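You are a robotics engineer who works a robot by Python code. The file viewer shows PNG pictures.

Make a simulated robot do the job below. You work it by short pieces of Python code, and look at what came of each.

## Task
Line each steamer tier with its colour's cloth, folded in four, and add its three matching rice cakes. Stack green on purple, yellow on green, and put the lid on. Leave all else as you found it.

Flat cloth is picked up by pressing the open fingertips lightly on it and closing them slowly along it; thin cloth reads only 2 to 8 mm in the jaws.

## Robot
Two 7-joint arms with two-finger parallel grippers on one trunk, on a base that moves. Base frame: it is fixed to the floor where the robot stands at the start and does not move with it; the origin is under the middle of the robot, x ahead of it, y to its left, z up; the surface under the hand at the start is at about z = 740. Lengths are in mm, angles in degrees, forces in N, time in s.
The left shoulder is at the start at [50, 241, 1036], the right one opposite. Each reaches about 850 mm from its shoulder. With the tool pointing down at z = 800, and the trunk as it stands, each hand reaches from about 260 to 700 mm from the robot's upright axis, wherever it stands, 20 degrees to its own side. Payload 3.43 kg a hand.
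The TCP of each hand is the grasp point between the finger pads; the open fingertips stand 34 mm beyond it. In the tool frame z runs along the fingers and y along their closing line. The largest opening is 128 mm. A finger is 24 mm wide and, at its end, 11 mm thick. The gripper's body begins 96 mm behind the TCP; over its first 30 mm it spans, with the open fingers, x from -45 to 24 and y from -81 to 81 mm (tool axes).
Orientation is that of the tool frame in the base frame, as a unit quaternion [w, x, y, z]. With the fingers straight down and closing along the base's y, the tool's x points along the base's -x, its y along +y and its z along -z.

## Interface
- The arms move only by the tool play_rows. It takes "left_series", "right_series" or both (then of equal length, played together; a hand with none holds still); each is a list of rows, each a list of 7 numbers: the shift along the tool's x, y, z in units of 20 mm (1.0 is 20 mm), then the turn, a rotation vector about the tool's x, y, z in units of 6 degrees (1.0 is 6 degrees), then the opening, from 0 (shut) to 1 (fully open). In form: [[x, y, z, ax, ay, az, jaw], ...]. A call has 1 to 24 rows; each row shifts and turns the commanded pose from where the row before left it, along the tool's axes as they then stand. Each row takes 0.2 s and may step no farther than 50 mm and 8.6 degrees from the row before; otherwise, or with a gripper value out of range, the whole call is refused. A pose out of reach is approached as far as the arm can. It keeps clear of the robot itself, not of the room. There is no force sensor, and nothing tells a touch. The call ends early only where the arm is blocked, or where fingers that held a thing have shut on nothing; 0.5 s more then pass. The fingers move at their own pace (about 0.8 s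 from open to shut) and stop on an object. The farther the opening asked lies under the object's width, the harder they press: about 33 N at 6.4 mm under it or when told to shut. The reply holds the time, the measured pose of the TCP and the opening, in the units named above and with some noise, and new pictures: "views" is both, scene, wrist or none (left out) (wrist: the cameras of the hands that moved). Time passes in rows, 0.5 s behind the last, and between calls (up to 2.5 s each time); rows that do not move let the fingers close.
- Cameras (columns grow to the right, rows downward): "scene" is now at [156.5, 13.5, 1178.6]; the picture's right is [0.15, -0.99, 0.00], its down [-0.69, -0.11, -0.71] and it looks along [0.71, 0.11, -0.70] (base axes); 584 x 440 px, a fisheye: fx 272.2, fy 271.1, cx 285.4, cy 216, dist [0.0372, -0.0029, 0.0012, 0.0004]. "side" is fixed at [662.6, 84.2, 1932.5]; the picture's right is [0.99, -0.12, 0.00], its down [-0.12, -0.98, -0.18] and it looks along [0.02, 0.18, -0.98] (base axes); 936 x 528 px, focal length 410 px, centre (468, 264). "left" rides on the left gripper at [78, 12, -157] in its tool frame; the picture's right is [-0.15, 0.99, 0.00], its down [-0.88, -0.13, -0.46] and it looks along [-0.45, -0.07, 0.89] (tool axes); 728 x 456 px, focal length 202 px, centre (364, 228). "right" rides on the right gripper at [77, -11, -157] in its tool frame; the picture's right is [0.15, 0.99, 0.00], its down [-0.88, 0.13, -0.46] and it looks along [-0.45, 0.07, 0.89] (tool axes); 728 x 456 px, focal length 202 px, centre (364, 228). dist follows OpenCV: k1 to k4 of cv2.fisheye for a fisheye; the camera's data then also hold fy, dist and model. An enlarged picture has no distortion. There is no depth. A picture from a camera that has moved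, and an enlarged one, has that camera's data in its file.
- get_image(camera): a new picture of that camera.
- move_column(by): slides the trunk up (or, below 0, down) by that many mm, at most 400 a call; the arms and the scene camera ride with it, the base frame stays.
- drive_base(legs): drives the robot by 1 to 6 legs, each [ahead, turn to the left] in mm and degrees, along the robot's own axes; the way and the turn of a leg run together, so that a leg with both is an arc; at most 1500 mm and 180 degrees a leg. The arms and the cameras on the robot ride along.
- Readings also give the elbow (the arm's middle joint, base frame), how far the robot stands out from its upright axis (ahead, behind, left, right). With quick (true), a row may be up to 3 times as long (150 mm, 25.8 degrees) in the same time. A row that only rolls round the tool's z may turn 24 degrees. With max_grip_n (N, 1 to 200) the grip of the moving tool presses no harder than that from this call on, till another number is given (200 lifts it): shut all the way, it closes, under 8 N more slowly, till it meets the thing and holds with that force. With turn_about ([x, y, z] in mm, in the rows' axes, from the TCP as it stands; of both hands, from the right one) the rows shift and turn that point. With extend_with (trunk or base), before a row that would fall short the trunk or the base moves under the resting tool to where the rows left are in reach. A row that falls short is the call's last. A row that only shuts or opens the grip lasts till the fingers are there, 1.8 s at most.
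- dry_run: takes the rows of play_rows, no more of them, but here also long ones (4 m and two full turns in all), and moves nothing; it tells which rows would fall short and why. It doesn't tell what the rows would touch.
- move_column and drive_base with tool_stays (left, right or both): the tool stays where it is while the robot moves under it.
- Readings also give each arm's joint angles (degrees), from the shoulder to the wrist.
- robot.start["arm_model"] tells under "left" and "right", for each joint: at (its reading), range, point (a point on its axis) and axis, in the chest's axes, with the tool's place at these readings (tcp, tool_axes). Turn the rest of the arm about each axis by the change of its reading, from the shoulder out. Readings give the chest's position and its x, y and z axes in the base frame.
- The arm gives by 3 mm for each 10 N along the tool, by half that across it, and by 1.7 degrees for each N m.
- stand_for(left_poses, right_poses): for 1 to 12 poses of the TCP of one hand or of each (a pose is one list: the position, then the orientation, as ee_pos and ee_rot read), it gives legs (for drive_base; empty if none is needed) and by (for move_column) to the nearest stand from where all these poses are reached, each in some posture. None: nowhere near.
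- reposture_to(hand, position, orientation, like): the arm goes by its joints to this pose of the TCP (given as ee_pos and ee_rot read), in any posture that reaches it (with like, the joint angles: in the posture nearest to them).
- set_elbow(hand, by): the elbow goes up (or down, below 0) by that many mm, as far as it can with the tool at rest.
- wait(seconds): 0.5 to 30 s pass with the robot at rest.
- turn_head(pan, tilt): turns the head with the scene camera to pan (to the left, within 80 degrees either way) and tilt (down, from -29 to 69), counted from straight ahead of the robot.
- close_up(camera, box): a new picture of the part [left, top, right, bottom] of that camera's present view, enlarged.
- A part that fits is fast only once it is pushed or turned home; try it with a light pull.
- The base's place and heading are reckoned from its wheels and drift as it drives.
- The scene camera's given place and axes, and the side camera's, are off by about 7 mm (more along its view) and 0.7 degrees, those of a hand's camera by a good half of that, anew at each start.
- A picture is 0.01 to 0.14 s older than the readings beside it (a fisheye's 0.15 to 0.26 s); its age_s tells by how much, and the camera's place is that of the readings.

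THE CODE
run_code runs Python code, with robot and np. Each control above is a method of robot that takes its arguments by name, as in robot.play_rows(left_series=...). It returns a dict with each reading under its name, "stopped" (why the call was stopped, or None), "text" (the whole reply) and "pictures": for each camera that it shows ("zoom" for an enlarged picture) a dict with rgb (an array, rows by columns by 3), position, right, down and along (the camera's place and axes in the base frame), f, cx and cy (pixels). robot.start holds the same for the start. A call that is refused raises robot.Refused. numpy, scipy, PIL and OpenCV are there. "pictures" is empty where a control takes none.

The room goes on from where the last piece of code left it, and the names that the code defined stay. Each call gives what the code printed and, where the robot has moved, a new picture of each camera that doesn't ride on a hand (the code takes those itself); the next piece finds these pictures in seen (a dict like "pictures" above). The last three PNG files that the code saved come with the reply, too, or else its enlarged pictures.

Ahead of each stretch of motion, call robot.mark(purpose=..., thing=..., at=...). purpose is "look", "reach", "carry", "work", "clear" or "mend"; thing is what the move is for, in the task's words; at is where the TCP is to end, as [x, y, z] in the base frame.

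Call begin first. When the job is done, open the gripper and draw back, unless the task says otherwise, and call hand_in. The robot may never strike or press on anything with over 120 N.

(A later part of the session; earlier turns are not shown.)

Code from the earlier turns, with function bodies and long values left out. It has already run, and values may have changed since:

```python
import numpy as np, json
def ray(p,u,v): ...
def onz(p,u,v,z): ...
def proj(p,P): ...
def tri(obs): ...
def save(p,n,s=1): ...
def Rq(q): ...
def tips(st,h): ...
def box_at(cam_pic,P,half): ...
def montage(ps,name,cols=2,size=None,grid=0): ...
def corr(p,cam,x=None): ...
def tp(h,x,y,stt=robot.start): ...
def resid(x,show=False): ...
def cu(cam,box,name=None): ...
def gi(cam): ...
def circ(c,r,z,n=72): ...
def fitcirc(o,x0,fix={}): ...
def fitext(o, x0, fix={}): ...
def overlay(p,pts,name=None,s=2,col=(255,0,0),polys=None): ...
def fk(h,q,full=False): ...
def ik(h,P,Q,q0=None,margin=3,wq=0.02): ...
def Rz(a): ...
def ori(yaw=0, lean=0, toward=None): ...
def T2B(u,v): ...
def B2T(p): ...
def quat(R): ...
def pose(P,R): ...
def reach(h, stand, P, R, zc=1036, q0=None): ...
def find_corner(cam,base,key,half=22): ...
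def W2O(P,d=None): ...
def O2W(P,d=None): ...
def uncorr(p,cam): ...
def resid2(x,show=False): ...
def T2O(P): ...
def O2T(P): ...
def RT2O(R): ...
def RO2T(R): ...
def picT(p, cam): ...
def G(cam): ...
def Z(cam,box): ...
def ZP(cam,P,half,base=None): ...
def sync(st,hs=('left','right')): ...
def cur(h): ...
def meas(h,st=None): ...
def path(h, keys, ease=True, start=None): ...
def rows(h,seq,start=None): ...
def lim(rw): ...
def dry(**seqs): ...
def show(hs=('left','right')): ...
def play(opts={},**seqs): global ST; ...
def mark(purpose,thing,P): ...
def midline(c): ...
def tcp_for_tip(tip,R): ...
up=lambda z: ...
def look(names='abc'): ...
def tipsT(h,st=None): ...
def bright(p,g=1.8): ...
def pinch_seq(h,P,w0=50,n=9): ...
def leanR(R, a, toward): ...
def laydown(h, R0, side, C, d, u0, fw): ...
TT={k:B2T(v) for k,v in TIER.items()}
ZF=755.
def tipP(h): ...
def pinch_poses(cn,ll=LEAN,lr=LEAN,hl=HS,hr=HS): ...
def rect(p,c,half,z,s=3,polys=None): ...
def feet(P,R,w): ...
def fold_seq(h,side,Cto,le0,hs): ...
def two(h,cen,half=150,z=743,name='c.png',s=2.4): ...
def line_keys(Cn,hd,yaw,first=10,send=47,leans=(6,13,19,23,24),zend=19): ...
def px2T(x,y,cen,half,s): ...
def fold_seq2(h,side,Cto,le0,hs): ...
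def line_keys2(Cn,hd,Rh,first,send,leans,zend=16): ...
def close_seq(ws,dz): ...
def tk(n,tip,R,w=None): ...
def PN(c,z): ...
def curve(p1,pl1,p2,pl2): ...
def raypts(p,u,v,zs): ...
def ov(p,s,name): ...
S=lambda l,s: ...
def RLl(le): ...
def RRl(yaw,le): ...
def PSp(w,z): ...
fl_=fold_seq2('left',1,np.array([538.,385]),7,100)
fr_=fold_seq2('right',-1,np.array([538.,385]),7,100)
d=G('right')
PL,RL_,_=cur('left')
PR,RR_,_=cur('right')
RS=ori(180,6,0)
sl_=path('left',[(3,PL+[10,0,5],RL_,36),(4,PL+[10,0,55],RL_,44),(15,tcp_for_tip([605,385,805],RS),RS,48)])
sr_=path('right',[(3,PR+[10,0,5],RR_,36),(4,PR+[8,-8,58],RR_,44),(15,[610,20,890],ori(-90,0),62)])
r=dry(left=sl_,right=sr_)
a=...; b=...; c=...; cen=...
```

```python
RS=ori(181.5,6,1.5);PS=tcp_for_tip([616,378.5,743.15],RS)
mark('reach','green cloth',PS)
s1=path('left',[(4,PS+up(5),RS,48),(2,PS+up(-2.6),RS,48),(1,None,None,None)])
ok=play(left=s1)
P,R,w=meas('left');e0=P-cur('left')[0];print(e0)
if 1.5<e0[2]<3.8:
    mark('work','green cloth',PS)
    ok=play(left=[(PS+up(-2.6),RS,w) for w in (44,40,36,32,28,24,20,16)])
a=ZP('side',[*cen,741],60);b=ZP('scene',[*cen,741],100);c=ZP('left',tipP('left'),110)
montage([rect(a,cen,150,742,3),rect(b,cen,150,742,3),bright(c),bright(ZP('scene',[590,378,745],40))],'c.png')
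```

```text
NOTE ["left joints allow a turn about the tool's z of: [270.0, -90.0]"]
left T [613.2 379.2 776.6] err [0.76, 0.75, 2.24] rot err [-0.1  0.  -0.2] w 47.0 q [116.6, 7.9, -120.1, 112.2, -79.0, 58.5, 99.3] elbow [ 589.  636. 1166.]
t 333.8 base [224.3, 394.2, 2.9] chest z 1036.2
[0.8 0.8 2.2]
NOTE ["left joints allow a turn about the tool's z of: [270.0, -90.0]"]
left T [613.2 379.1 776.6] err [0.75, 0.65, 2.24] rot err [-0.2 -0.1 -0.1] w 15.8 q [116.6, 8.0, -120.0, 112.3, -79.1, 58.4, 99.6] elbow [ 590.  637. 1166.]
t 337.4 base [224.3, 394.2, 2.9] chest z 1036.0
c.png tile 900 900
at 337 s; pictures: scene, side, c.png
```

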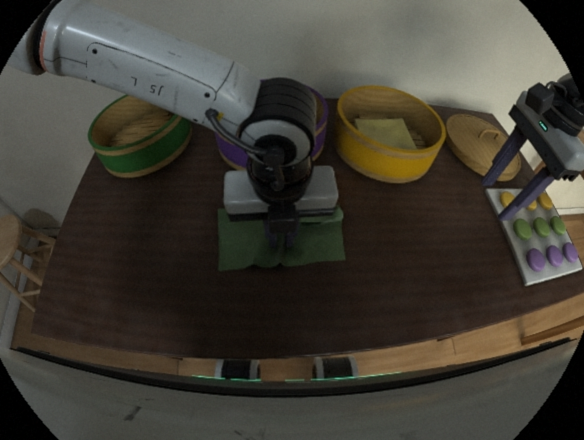

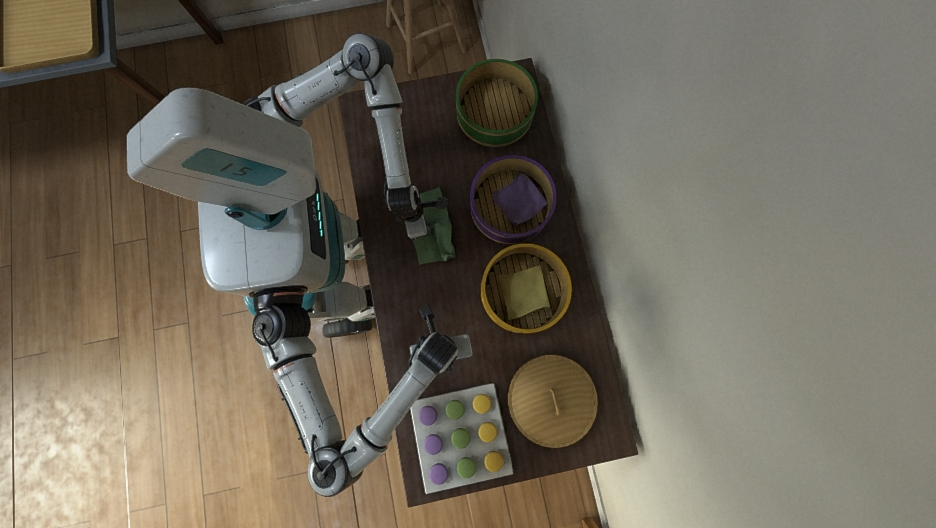

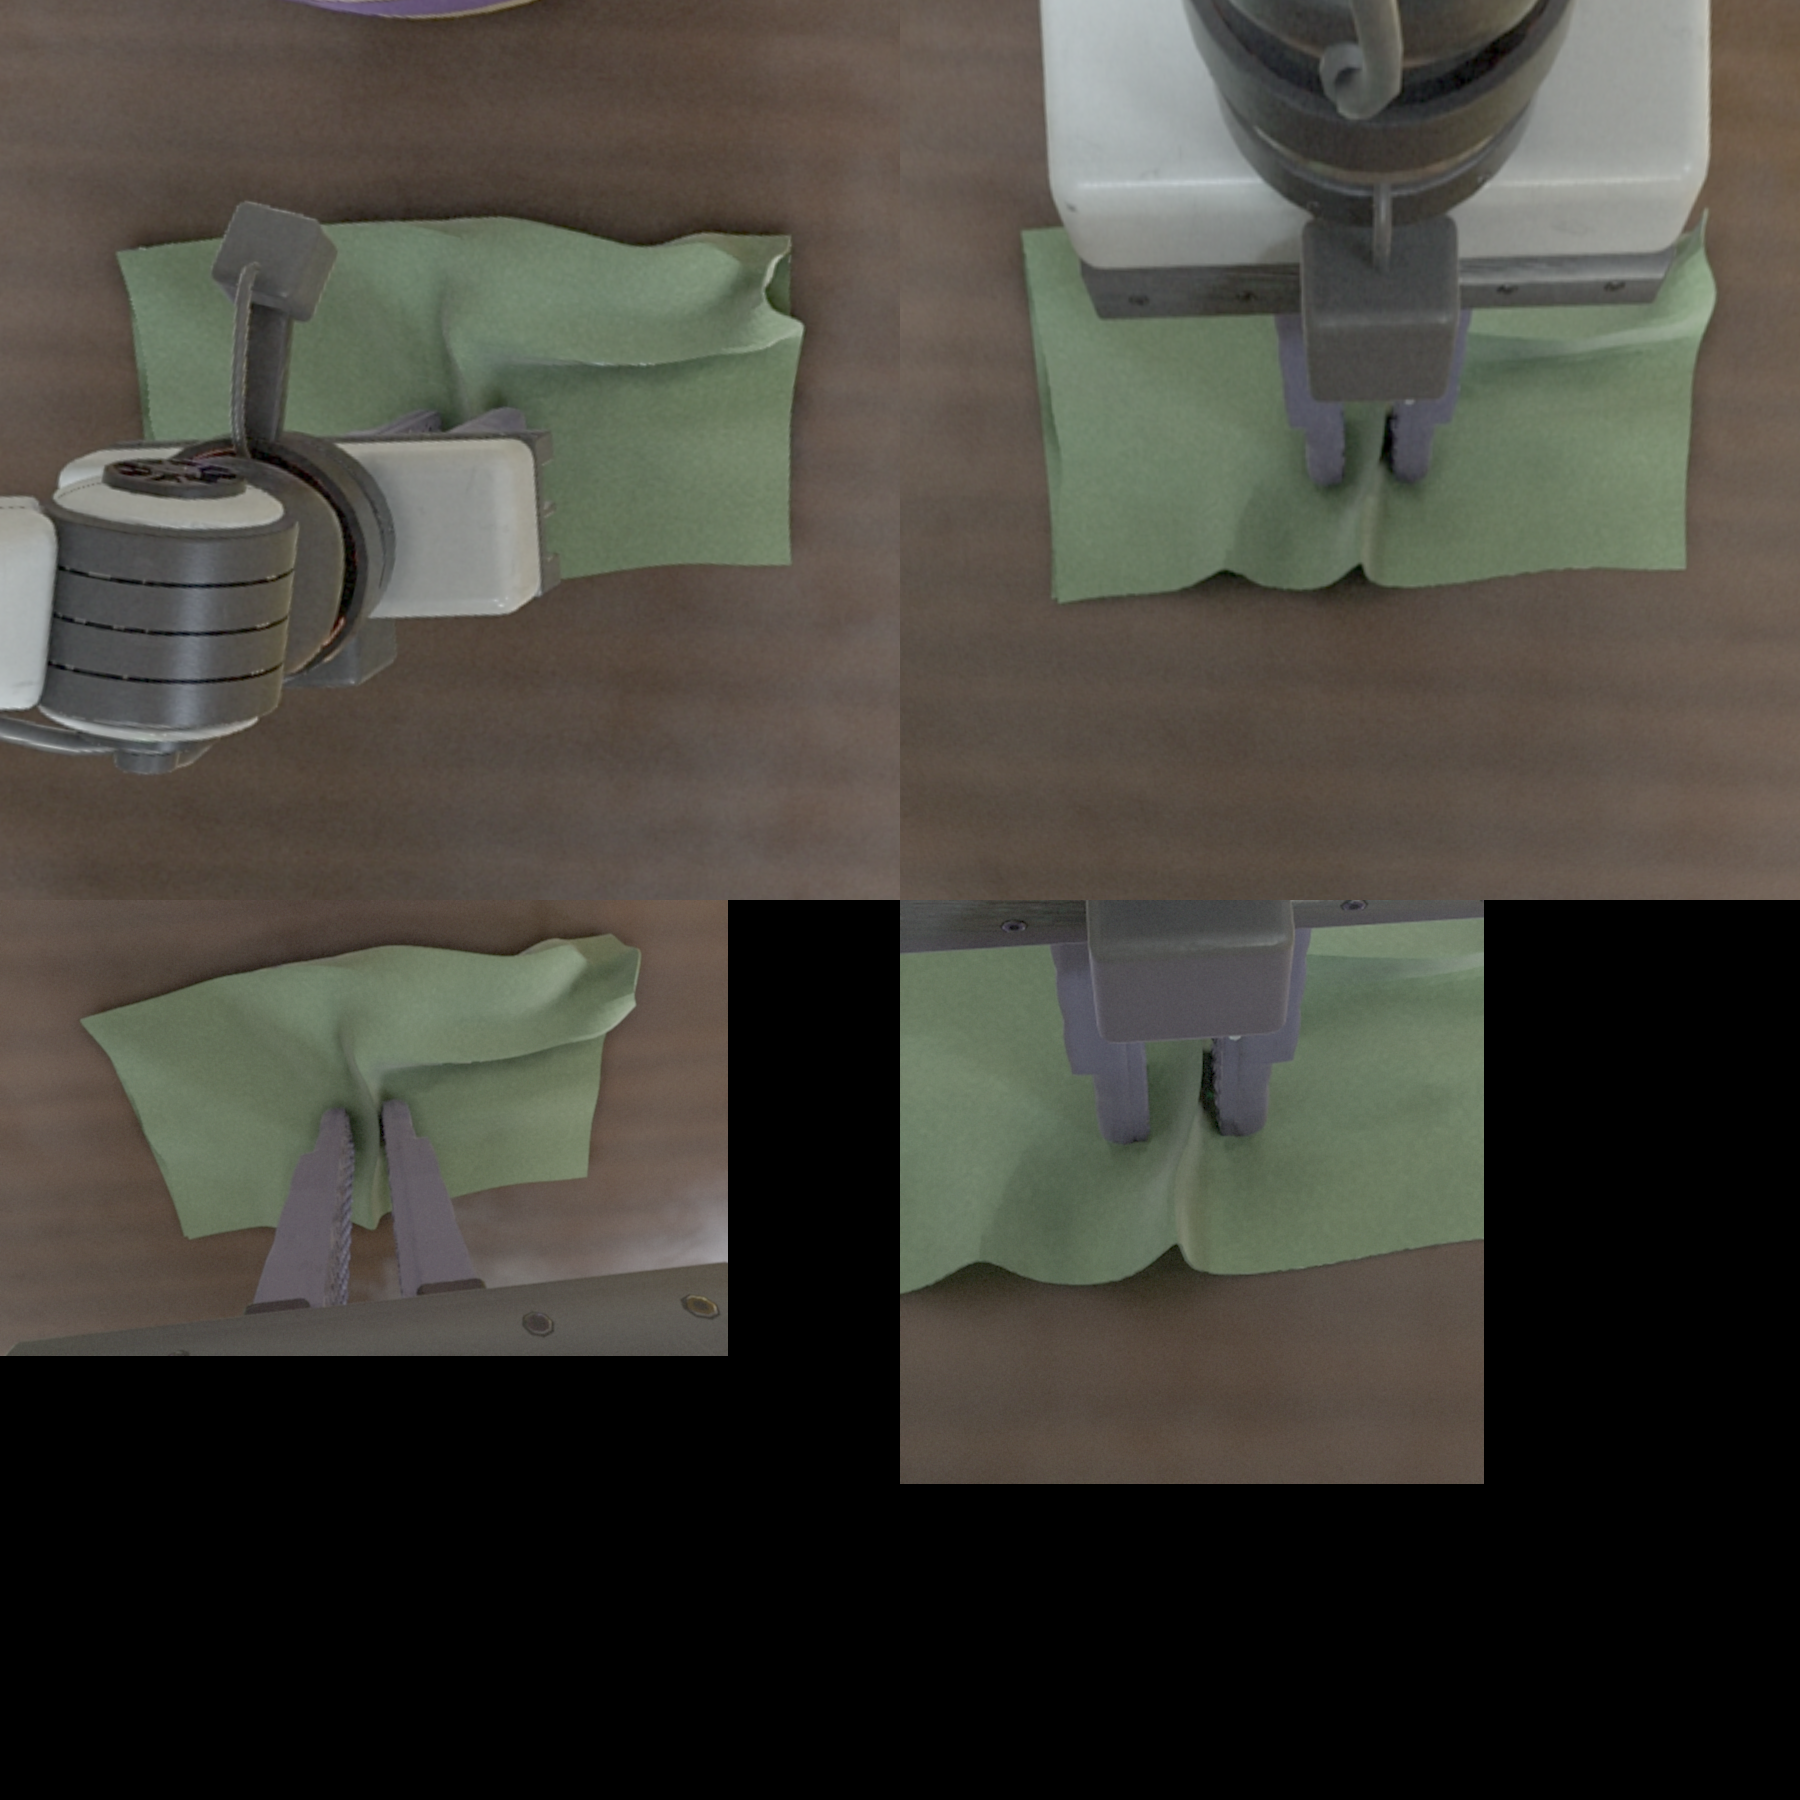

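```python
ok=play(opts=dict(max_grip_n=15),left=[(PS+up(-2.4),RS,w) for w in (12,7,0,0,0)])
a=ZP('side',[*cen,741],60);b=ZP('scene',[*cen,741],100);c=ZP('left',tipP('left'),110)
montage([rect(a,cen,150,742,3),rect(b,cen,150,742,3),bright(c),bright(ZP('scene',[590,378,745],40))],'c.png')
```

```text
NOTE ["left joints allow a turn about the tool's z of: [270.0, -90.0]"]
left T [613.5 378.8 776.6] err [1.03, 0.42, 2.04] rot err [-0.   0.1  0. ] w 3.4 q [116.5, 7.9, -120.0, 112.0, -78.8, 58.7, 99.4] elbow [ 589.  636. 1165.]
t 339.6 base [224.3, 394.2, 2.9] chest z 1036.0
c.png tile 900 900
at 340 s; pictures: scene, side, c.png
```

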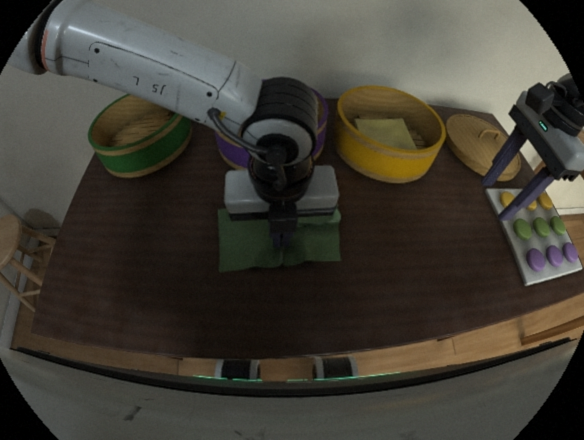

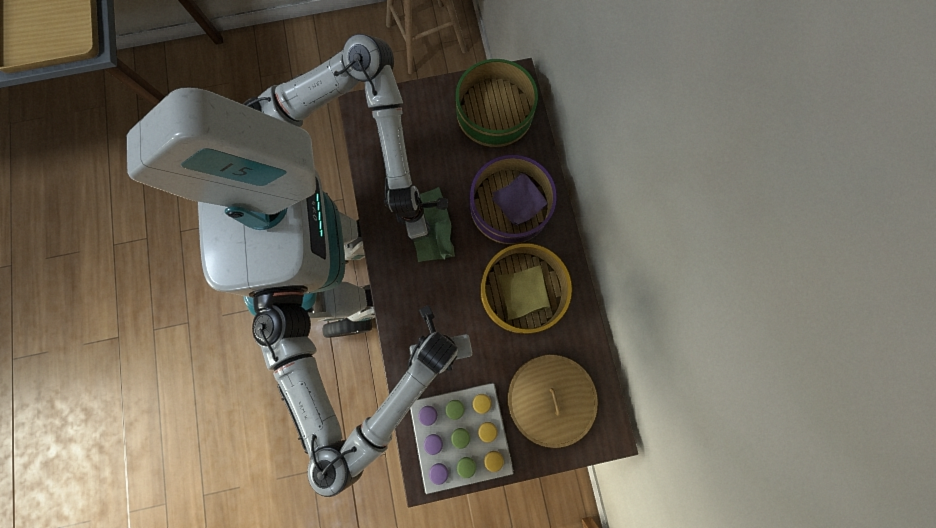

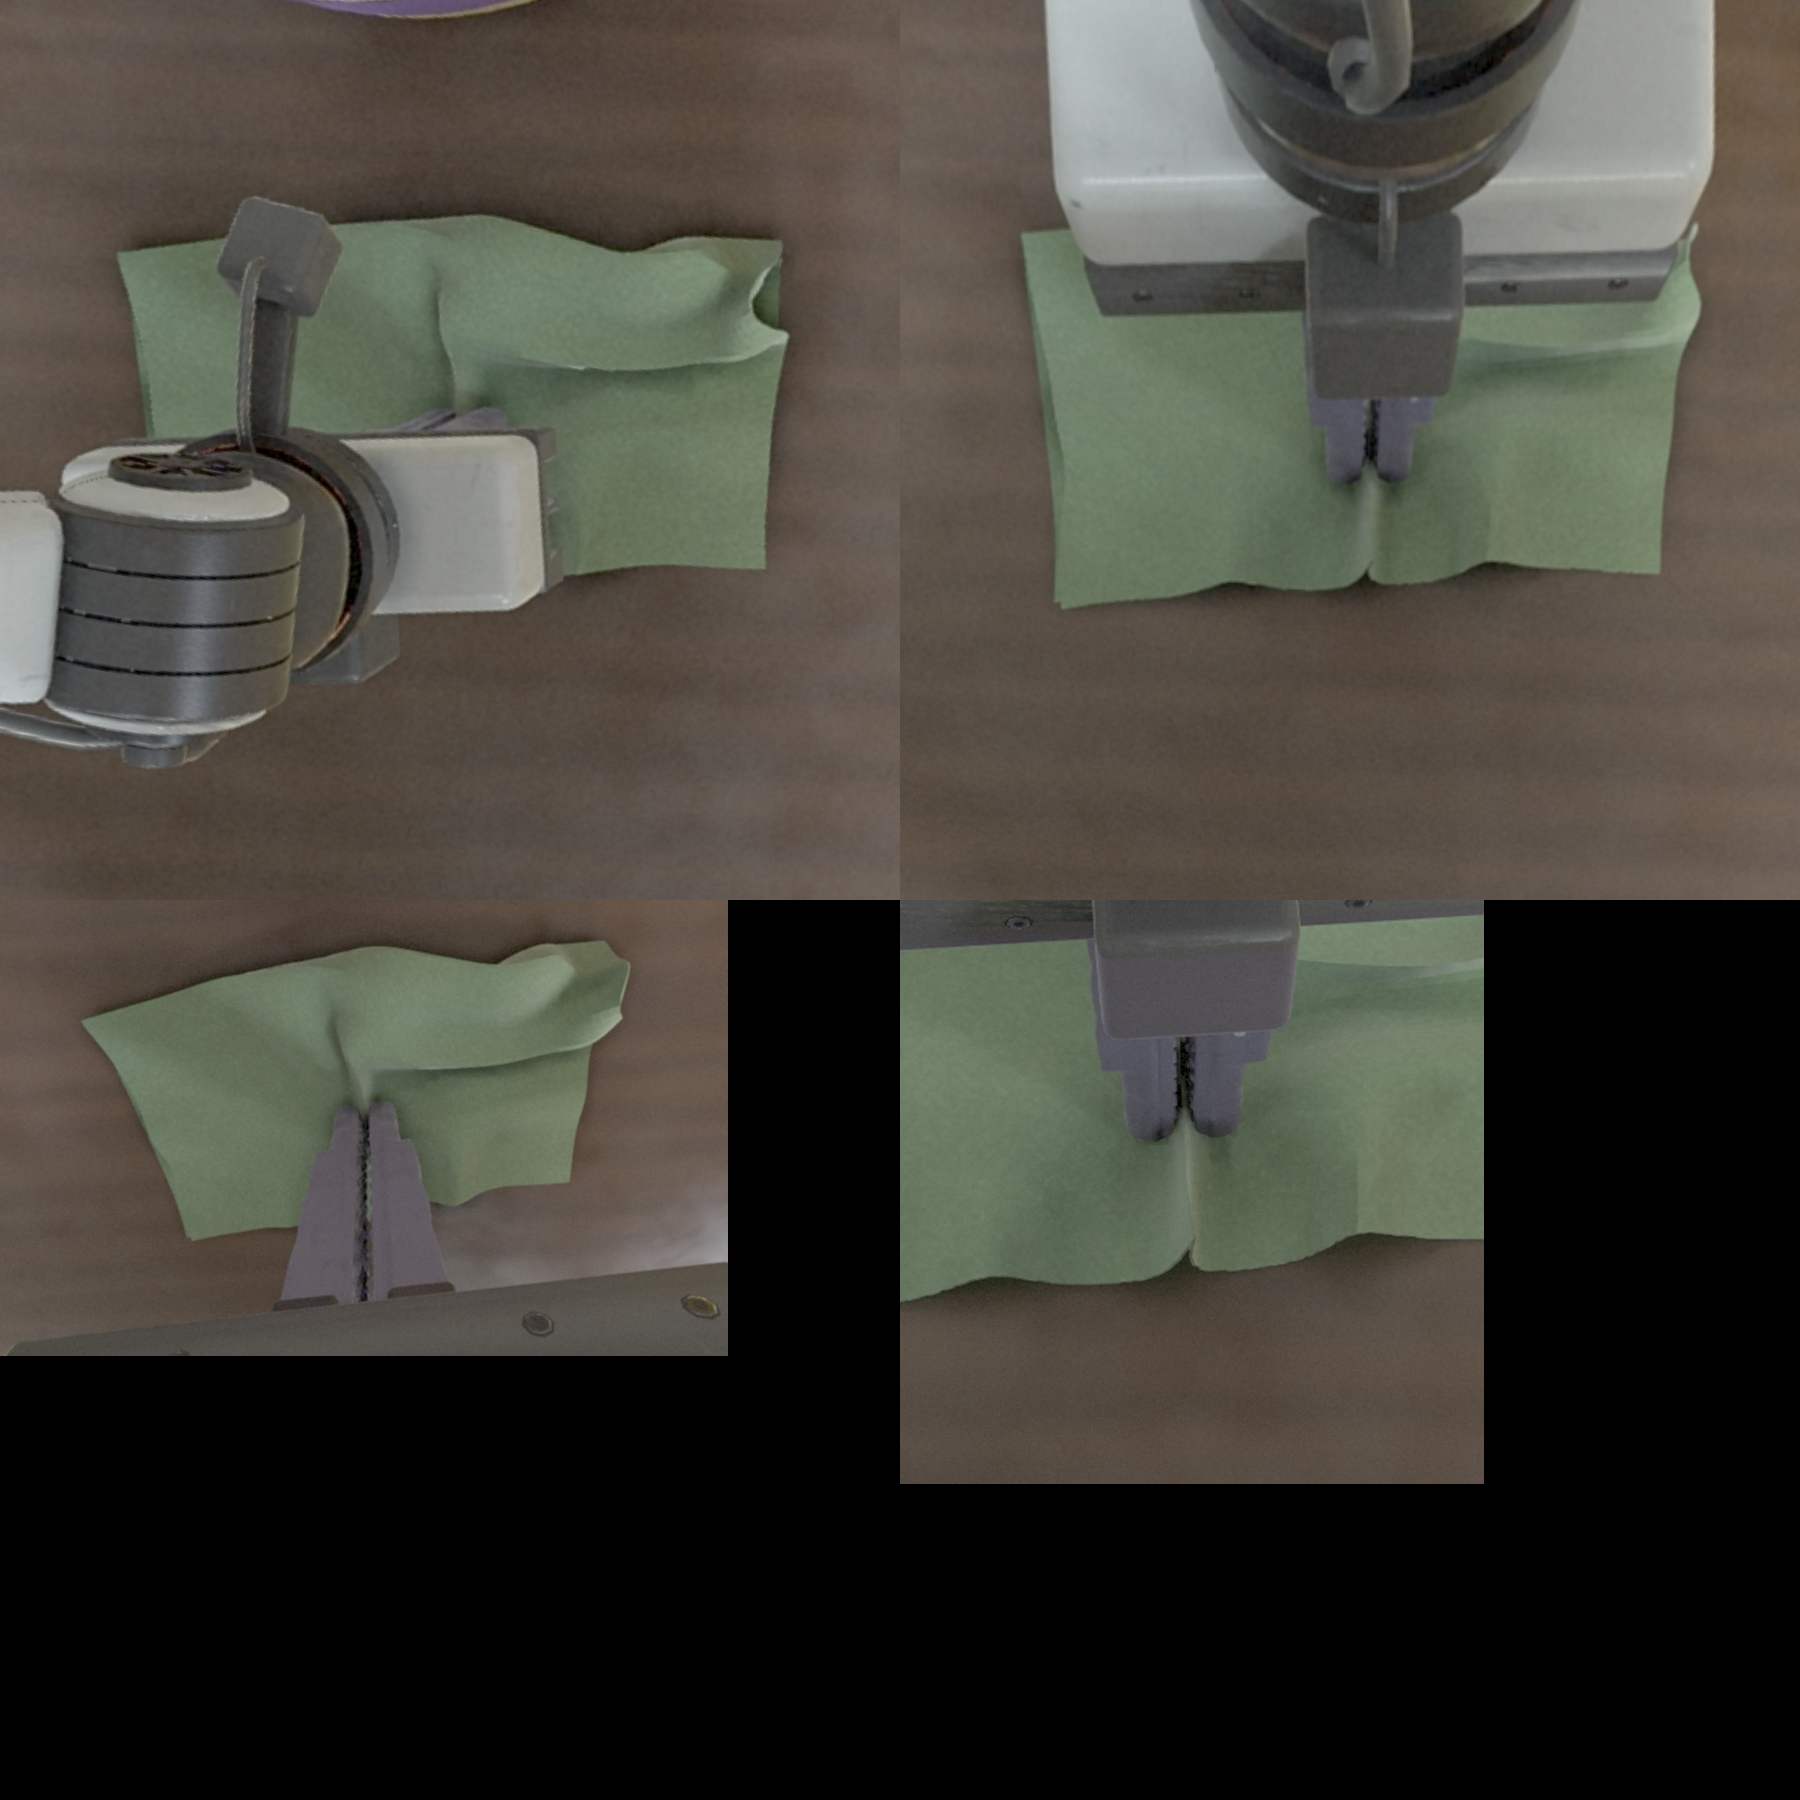

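```python
P0,R0,_=cur('left')
sl_=path('left',[(3,P0+up(28),R0,0),(7,tcp_for_tip([625,400,885],ori(175,0)),ori(175,0),0)])
mark('carry','green cloth',sl_[-1][0])
ok=play(left=sl_)
X=np.array([625,400,830.])
a=ZP('side',X,35);b=ZP('scene',X,60);c=ZP('left',X,80);d=G('right')
montage([bright(a),bright(b),bright(c),bright(d)],'c.png')
```

```text
NOTE ["left joints allow a turn about the tool's z of: [250.0, -130.0]"]
left T [625.9 401.2 919.3] err [0.87, 1.19, 0.3] rot err [-0.1  0.2 -0.1] w 3.4 q [125.3, 18.1, -107.0, 104.2, -58.0, 78.4, 74.9] elbow [ 559.  690. 1205.]
t 342.0 base [224.3, 394.2, 2.9] chest z 1035.8
c.png tile 936 584
at 343 s; pictures: scene, side, c.png
```

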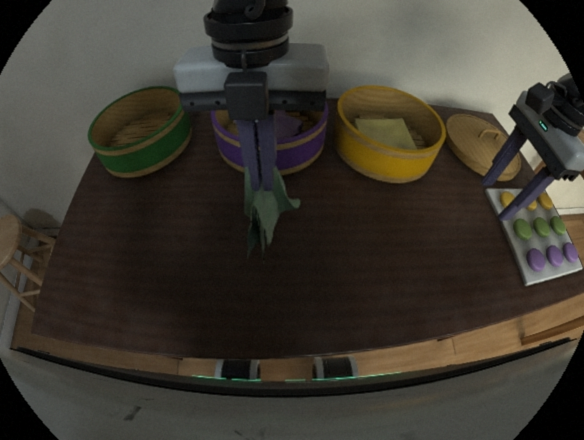

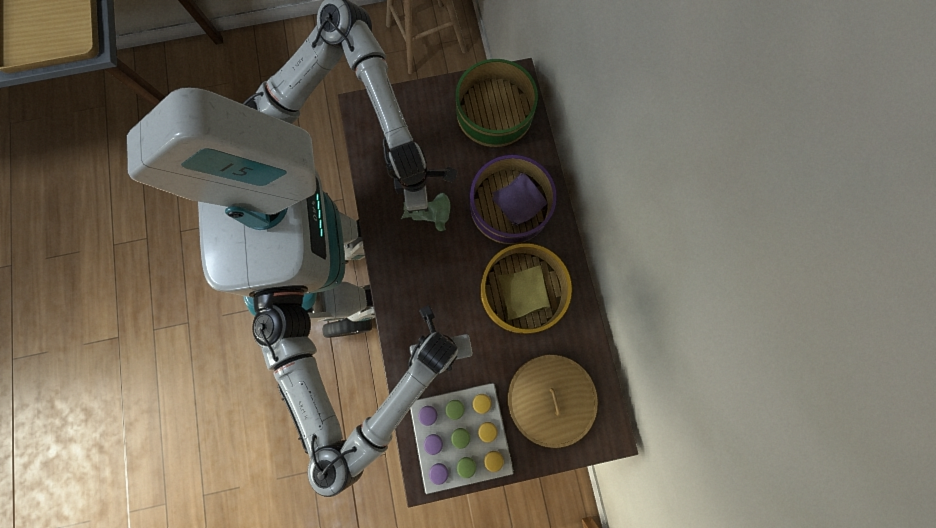

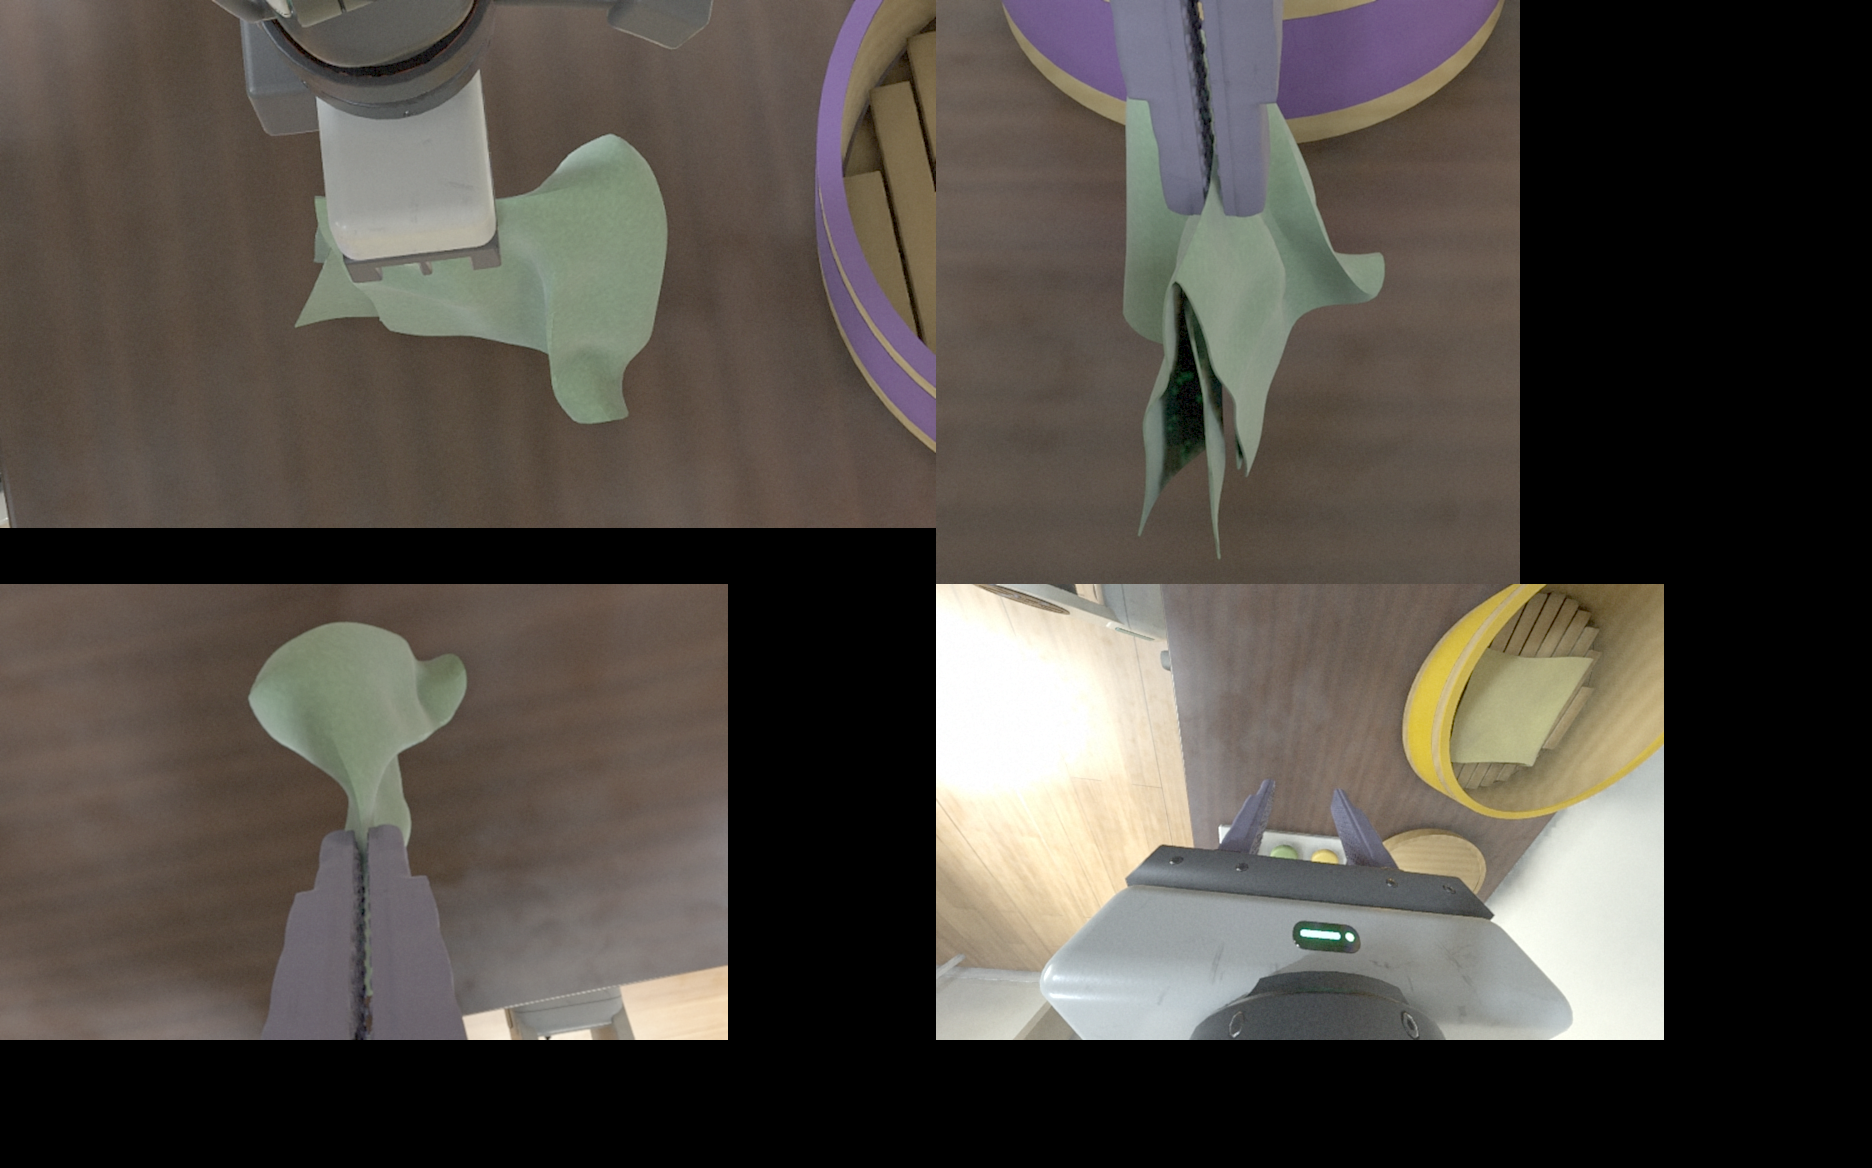

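```python
print(ZF)
hd=12;Cn=TT['g']+8*np.array([np.cos(np.radians(102)),np.sin(np.radians(102))])
keys=line_keys2(Cn,hd,ori(102,0),13,44,(4,9,13,15,15))
sl_=path('left',[(*k[:3],0) for k in keys])
r=dry(left=sl_)
print(lim(rows('left',sl_)[0]))
mark('carry','green cloth',sl_[-1][0])
if 'every row is in reach' in r['text']:
    ok=play(left=sl_[:17])
    X=tipP('left')-up(45)
    a=ZP('side',X,35);b=ZP('scene',X,50);c=ZP('left',X,80)
    montage([bright(a),bright(b),bright(c)],'c.png')
```

```text
755.0
left 24 rows, max step (np.float64(50.5), np.float64(13.3))
every row is in reach
(np.float64(28.2), np.float64(7.4))
NOTE ["left joints allow a turn about the tool's z of: [130.0, -210.0]"]
left T [782.4 686.7 923.4] err [0.95, 1.4, -0.18] rot err [-0.  -0.2  0. ] w 3.4 q [117.0, 52.7, -106.4, 90.4, -80.9, 89.4, -39.7] elbow [ 501.  850. 1123.]
t 347.5 base [224.3, 394.2, 2.9] chest z 1035.3
c.png tile 936 584
at 348 s; pictures: scene, side, c.png
```

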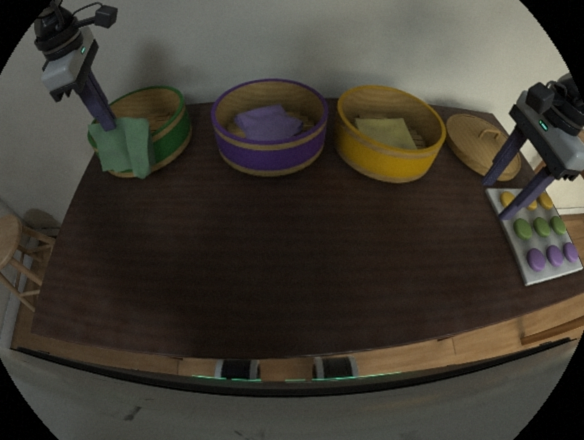

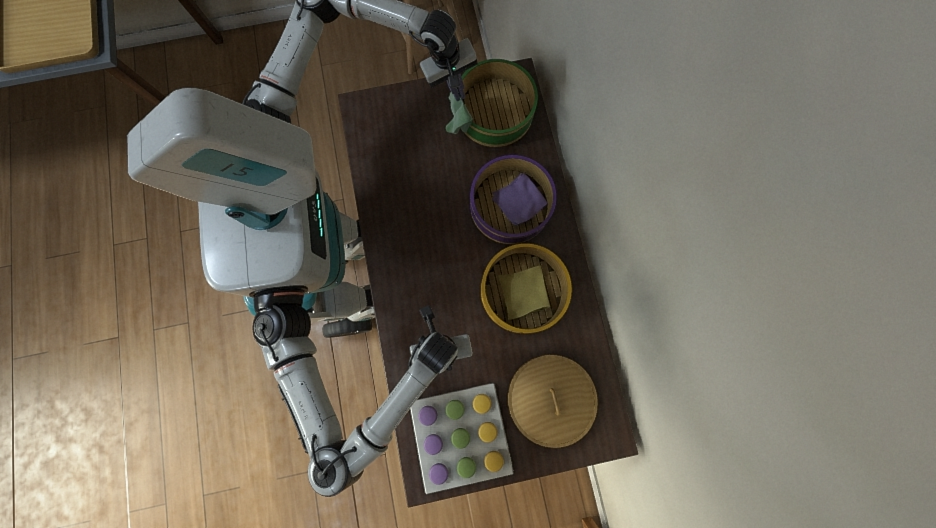

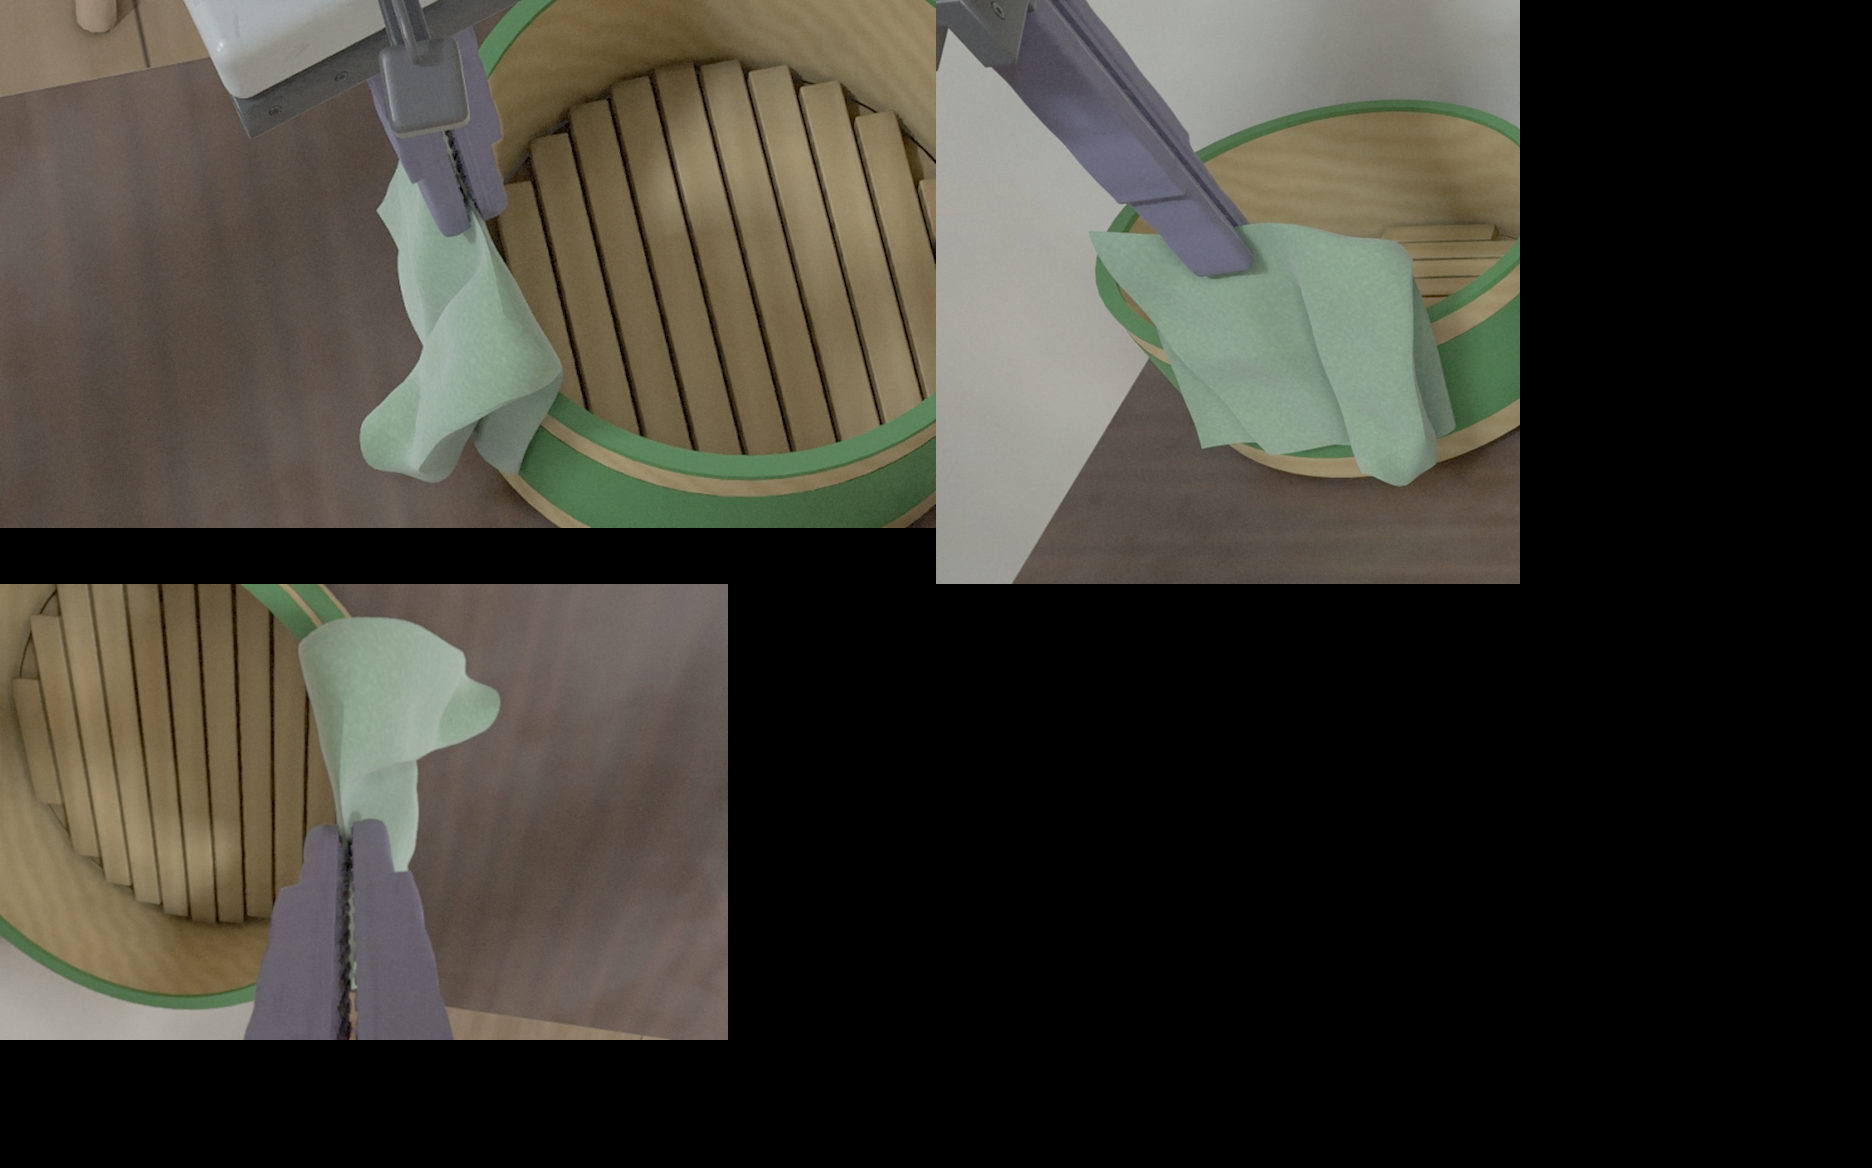

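```python
ok=play(left=sl_[17:])
pg=ZP('side',[*TT['g'],760],42);ps=ZP('scene',[*TT['g'],760],50);c=ZP('left',[*TT['g'],760],130)
montage([rect(pg,TT['g'],115,762,3.5),rect(c,TT['g'],115,762,3.5,feet(*meas('left'))),bright(ps),bright(c)],'c.png')
```

```text
NOTE ["left joints allow a turn about the tool's z of: [110.0, -230.0]"]
left T [933.8 717.9 804.1] err [0.23, 0.34, 0.26] rot err [ 0.2  0.1 -0.2] w 3.4 q [96.6, 33.5, -107.4, 48.3, -84.2, 70.3, -60.9] elbow [ 581.  766. 1061.]
t 351.0 base [224.3, 394.2, 2.9] chest z 1036.7
c.png tile 805 805
at 351 s; pictures: scene, side, c.png
```

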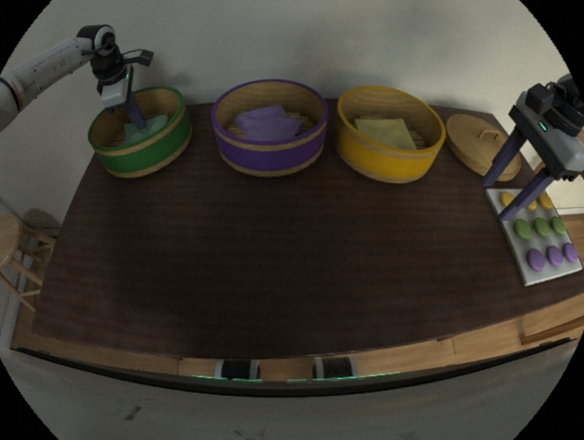

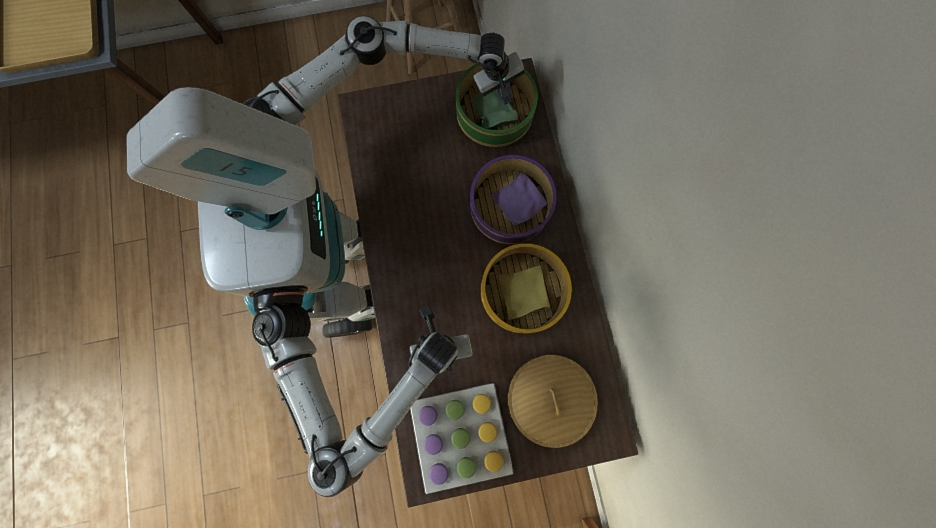

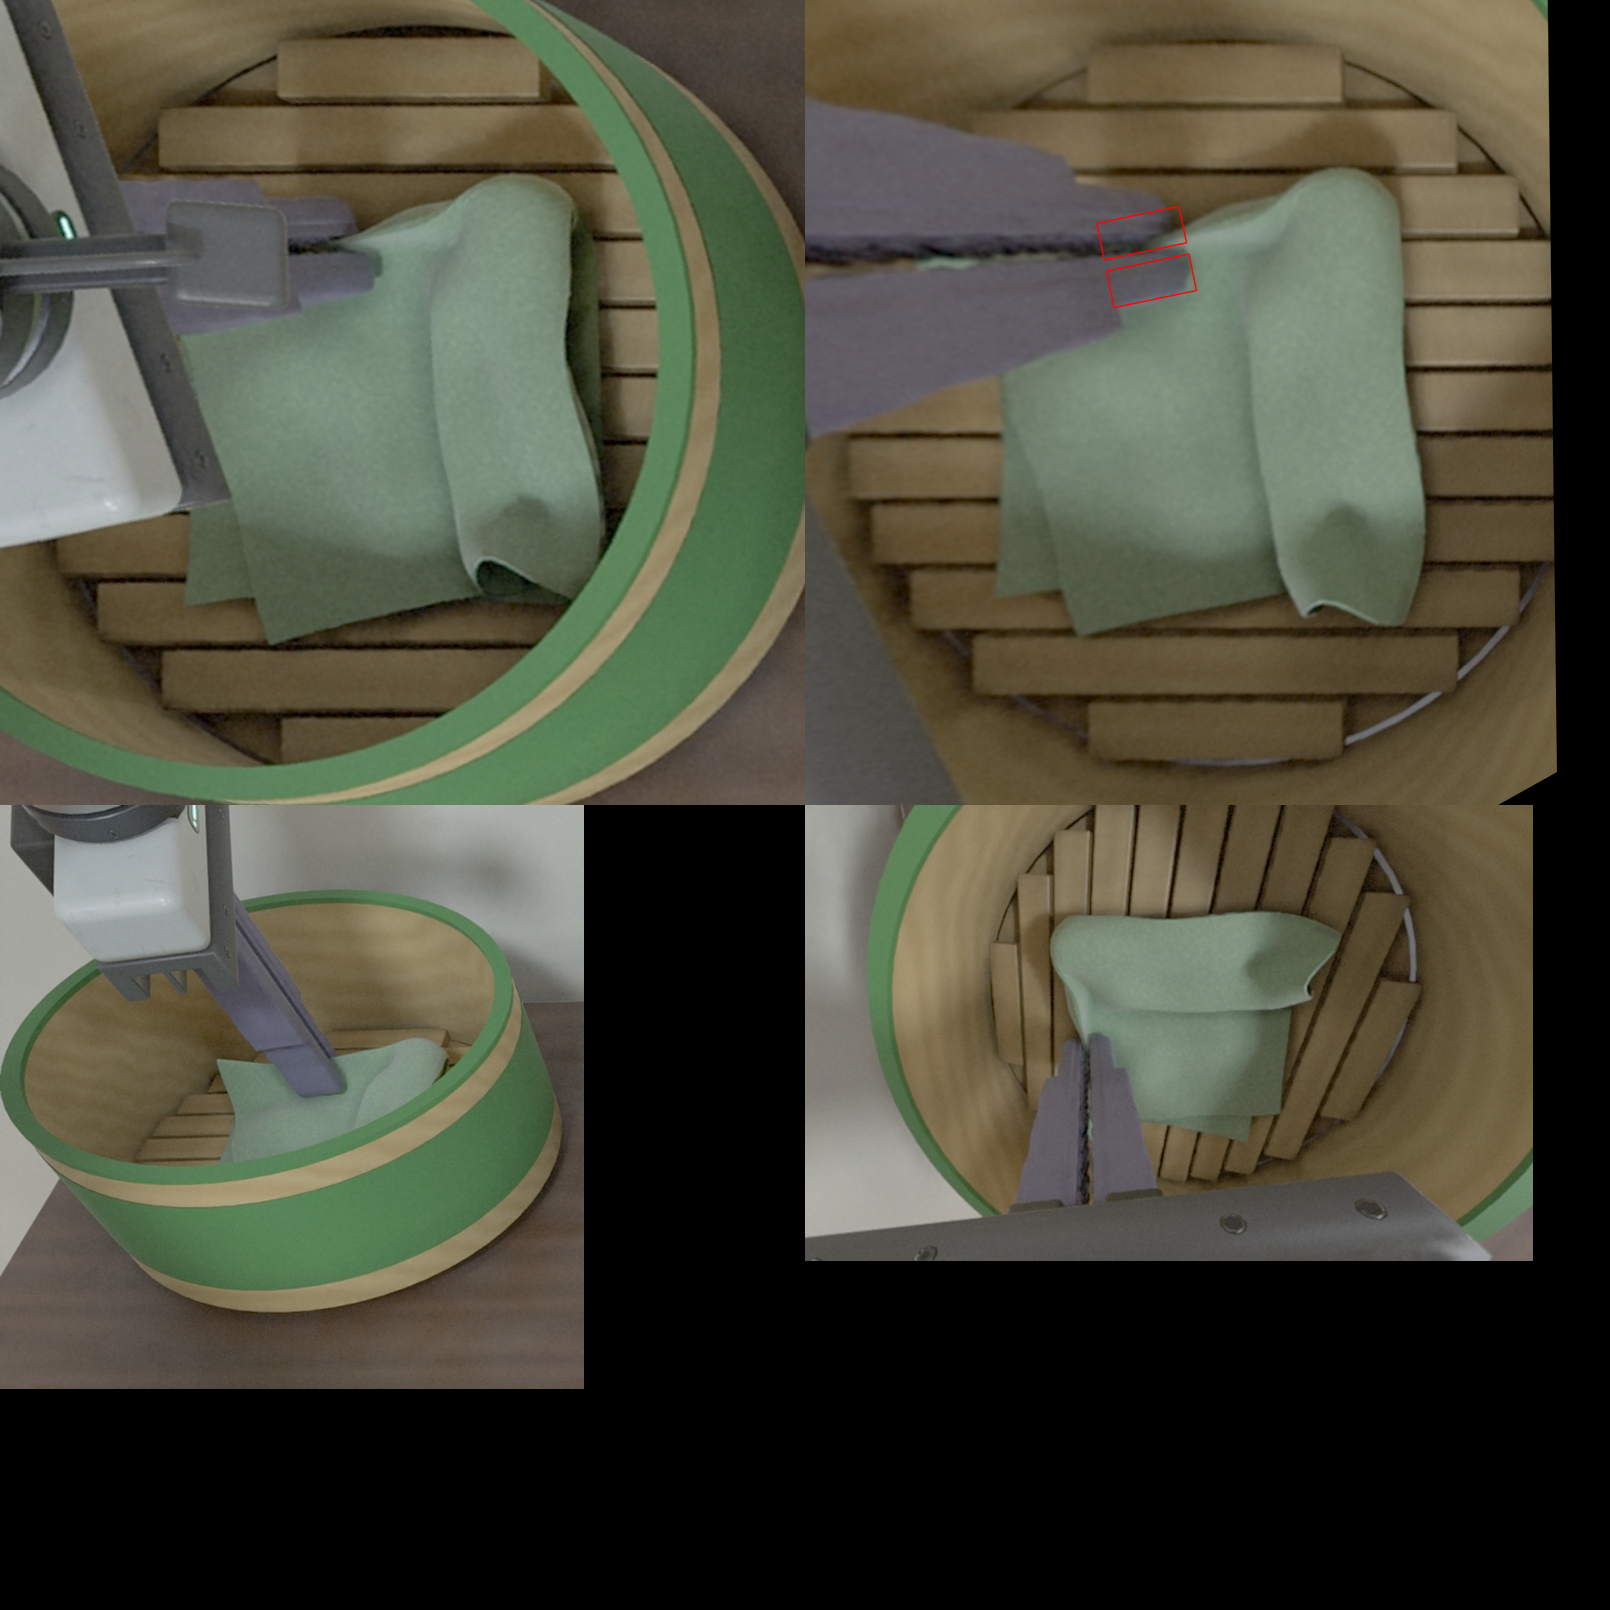

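```python
P0,R0,_=cur('left');f12=np.array([np.cos(np.radians(12)),np.sin(np.radians(12)),0])
sl_=path('left',[(3,P0+up(5)+f12*6,R0,38),(5,P0+up(75)-f12*18+[0,8,0],R0,44)])
mark('clear','green cloth',sl_[-1][0])
ok=play(left=sl_)
pg=ZP('side',[*TT['g'],760],42);ps=ZP('scene',[*TT['g'],760],50);c=ZP('left',[*TT['g'],760],110)
montage([rect(pg,TT['g'],115,762,3.5),rect(c,TT['g'],115,762,3.5),bright(ps),bright(c)],'c.png')
```

```text
NOTE ["left joints allow a turn about the tool's z of: [110.0, -230.0]"]
left T [916.3 722.9 878.7] err [0.31, 1.01, -0.14] rot err [ 0.3 -0.   0.2] w 42.2 q [104.7, 37.3, -106.2, 54.8, -84.3, 78.0, -58.9] elbow [ 565.  785. 1097.]
t 353.1 base [224.3, 394.2, 2.9] chest z 1036.6
c.png tile 805 805
at 353 s; pictures: scene, side, c.png
```

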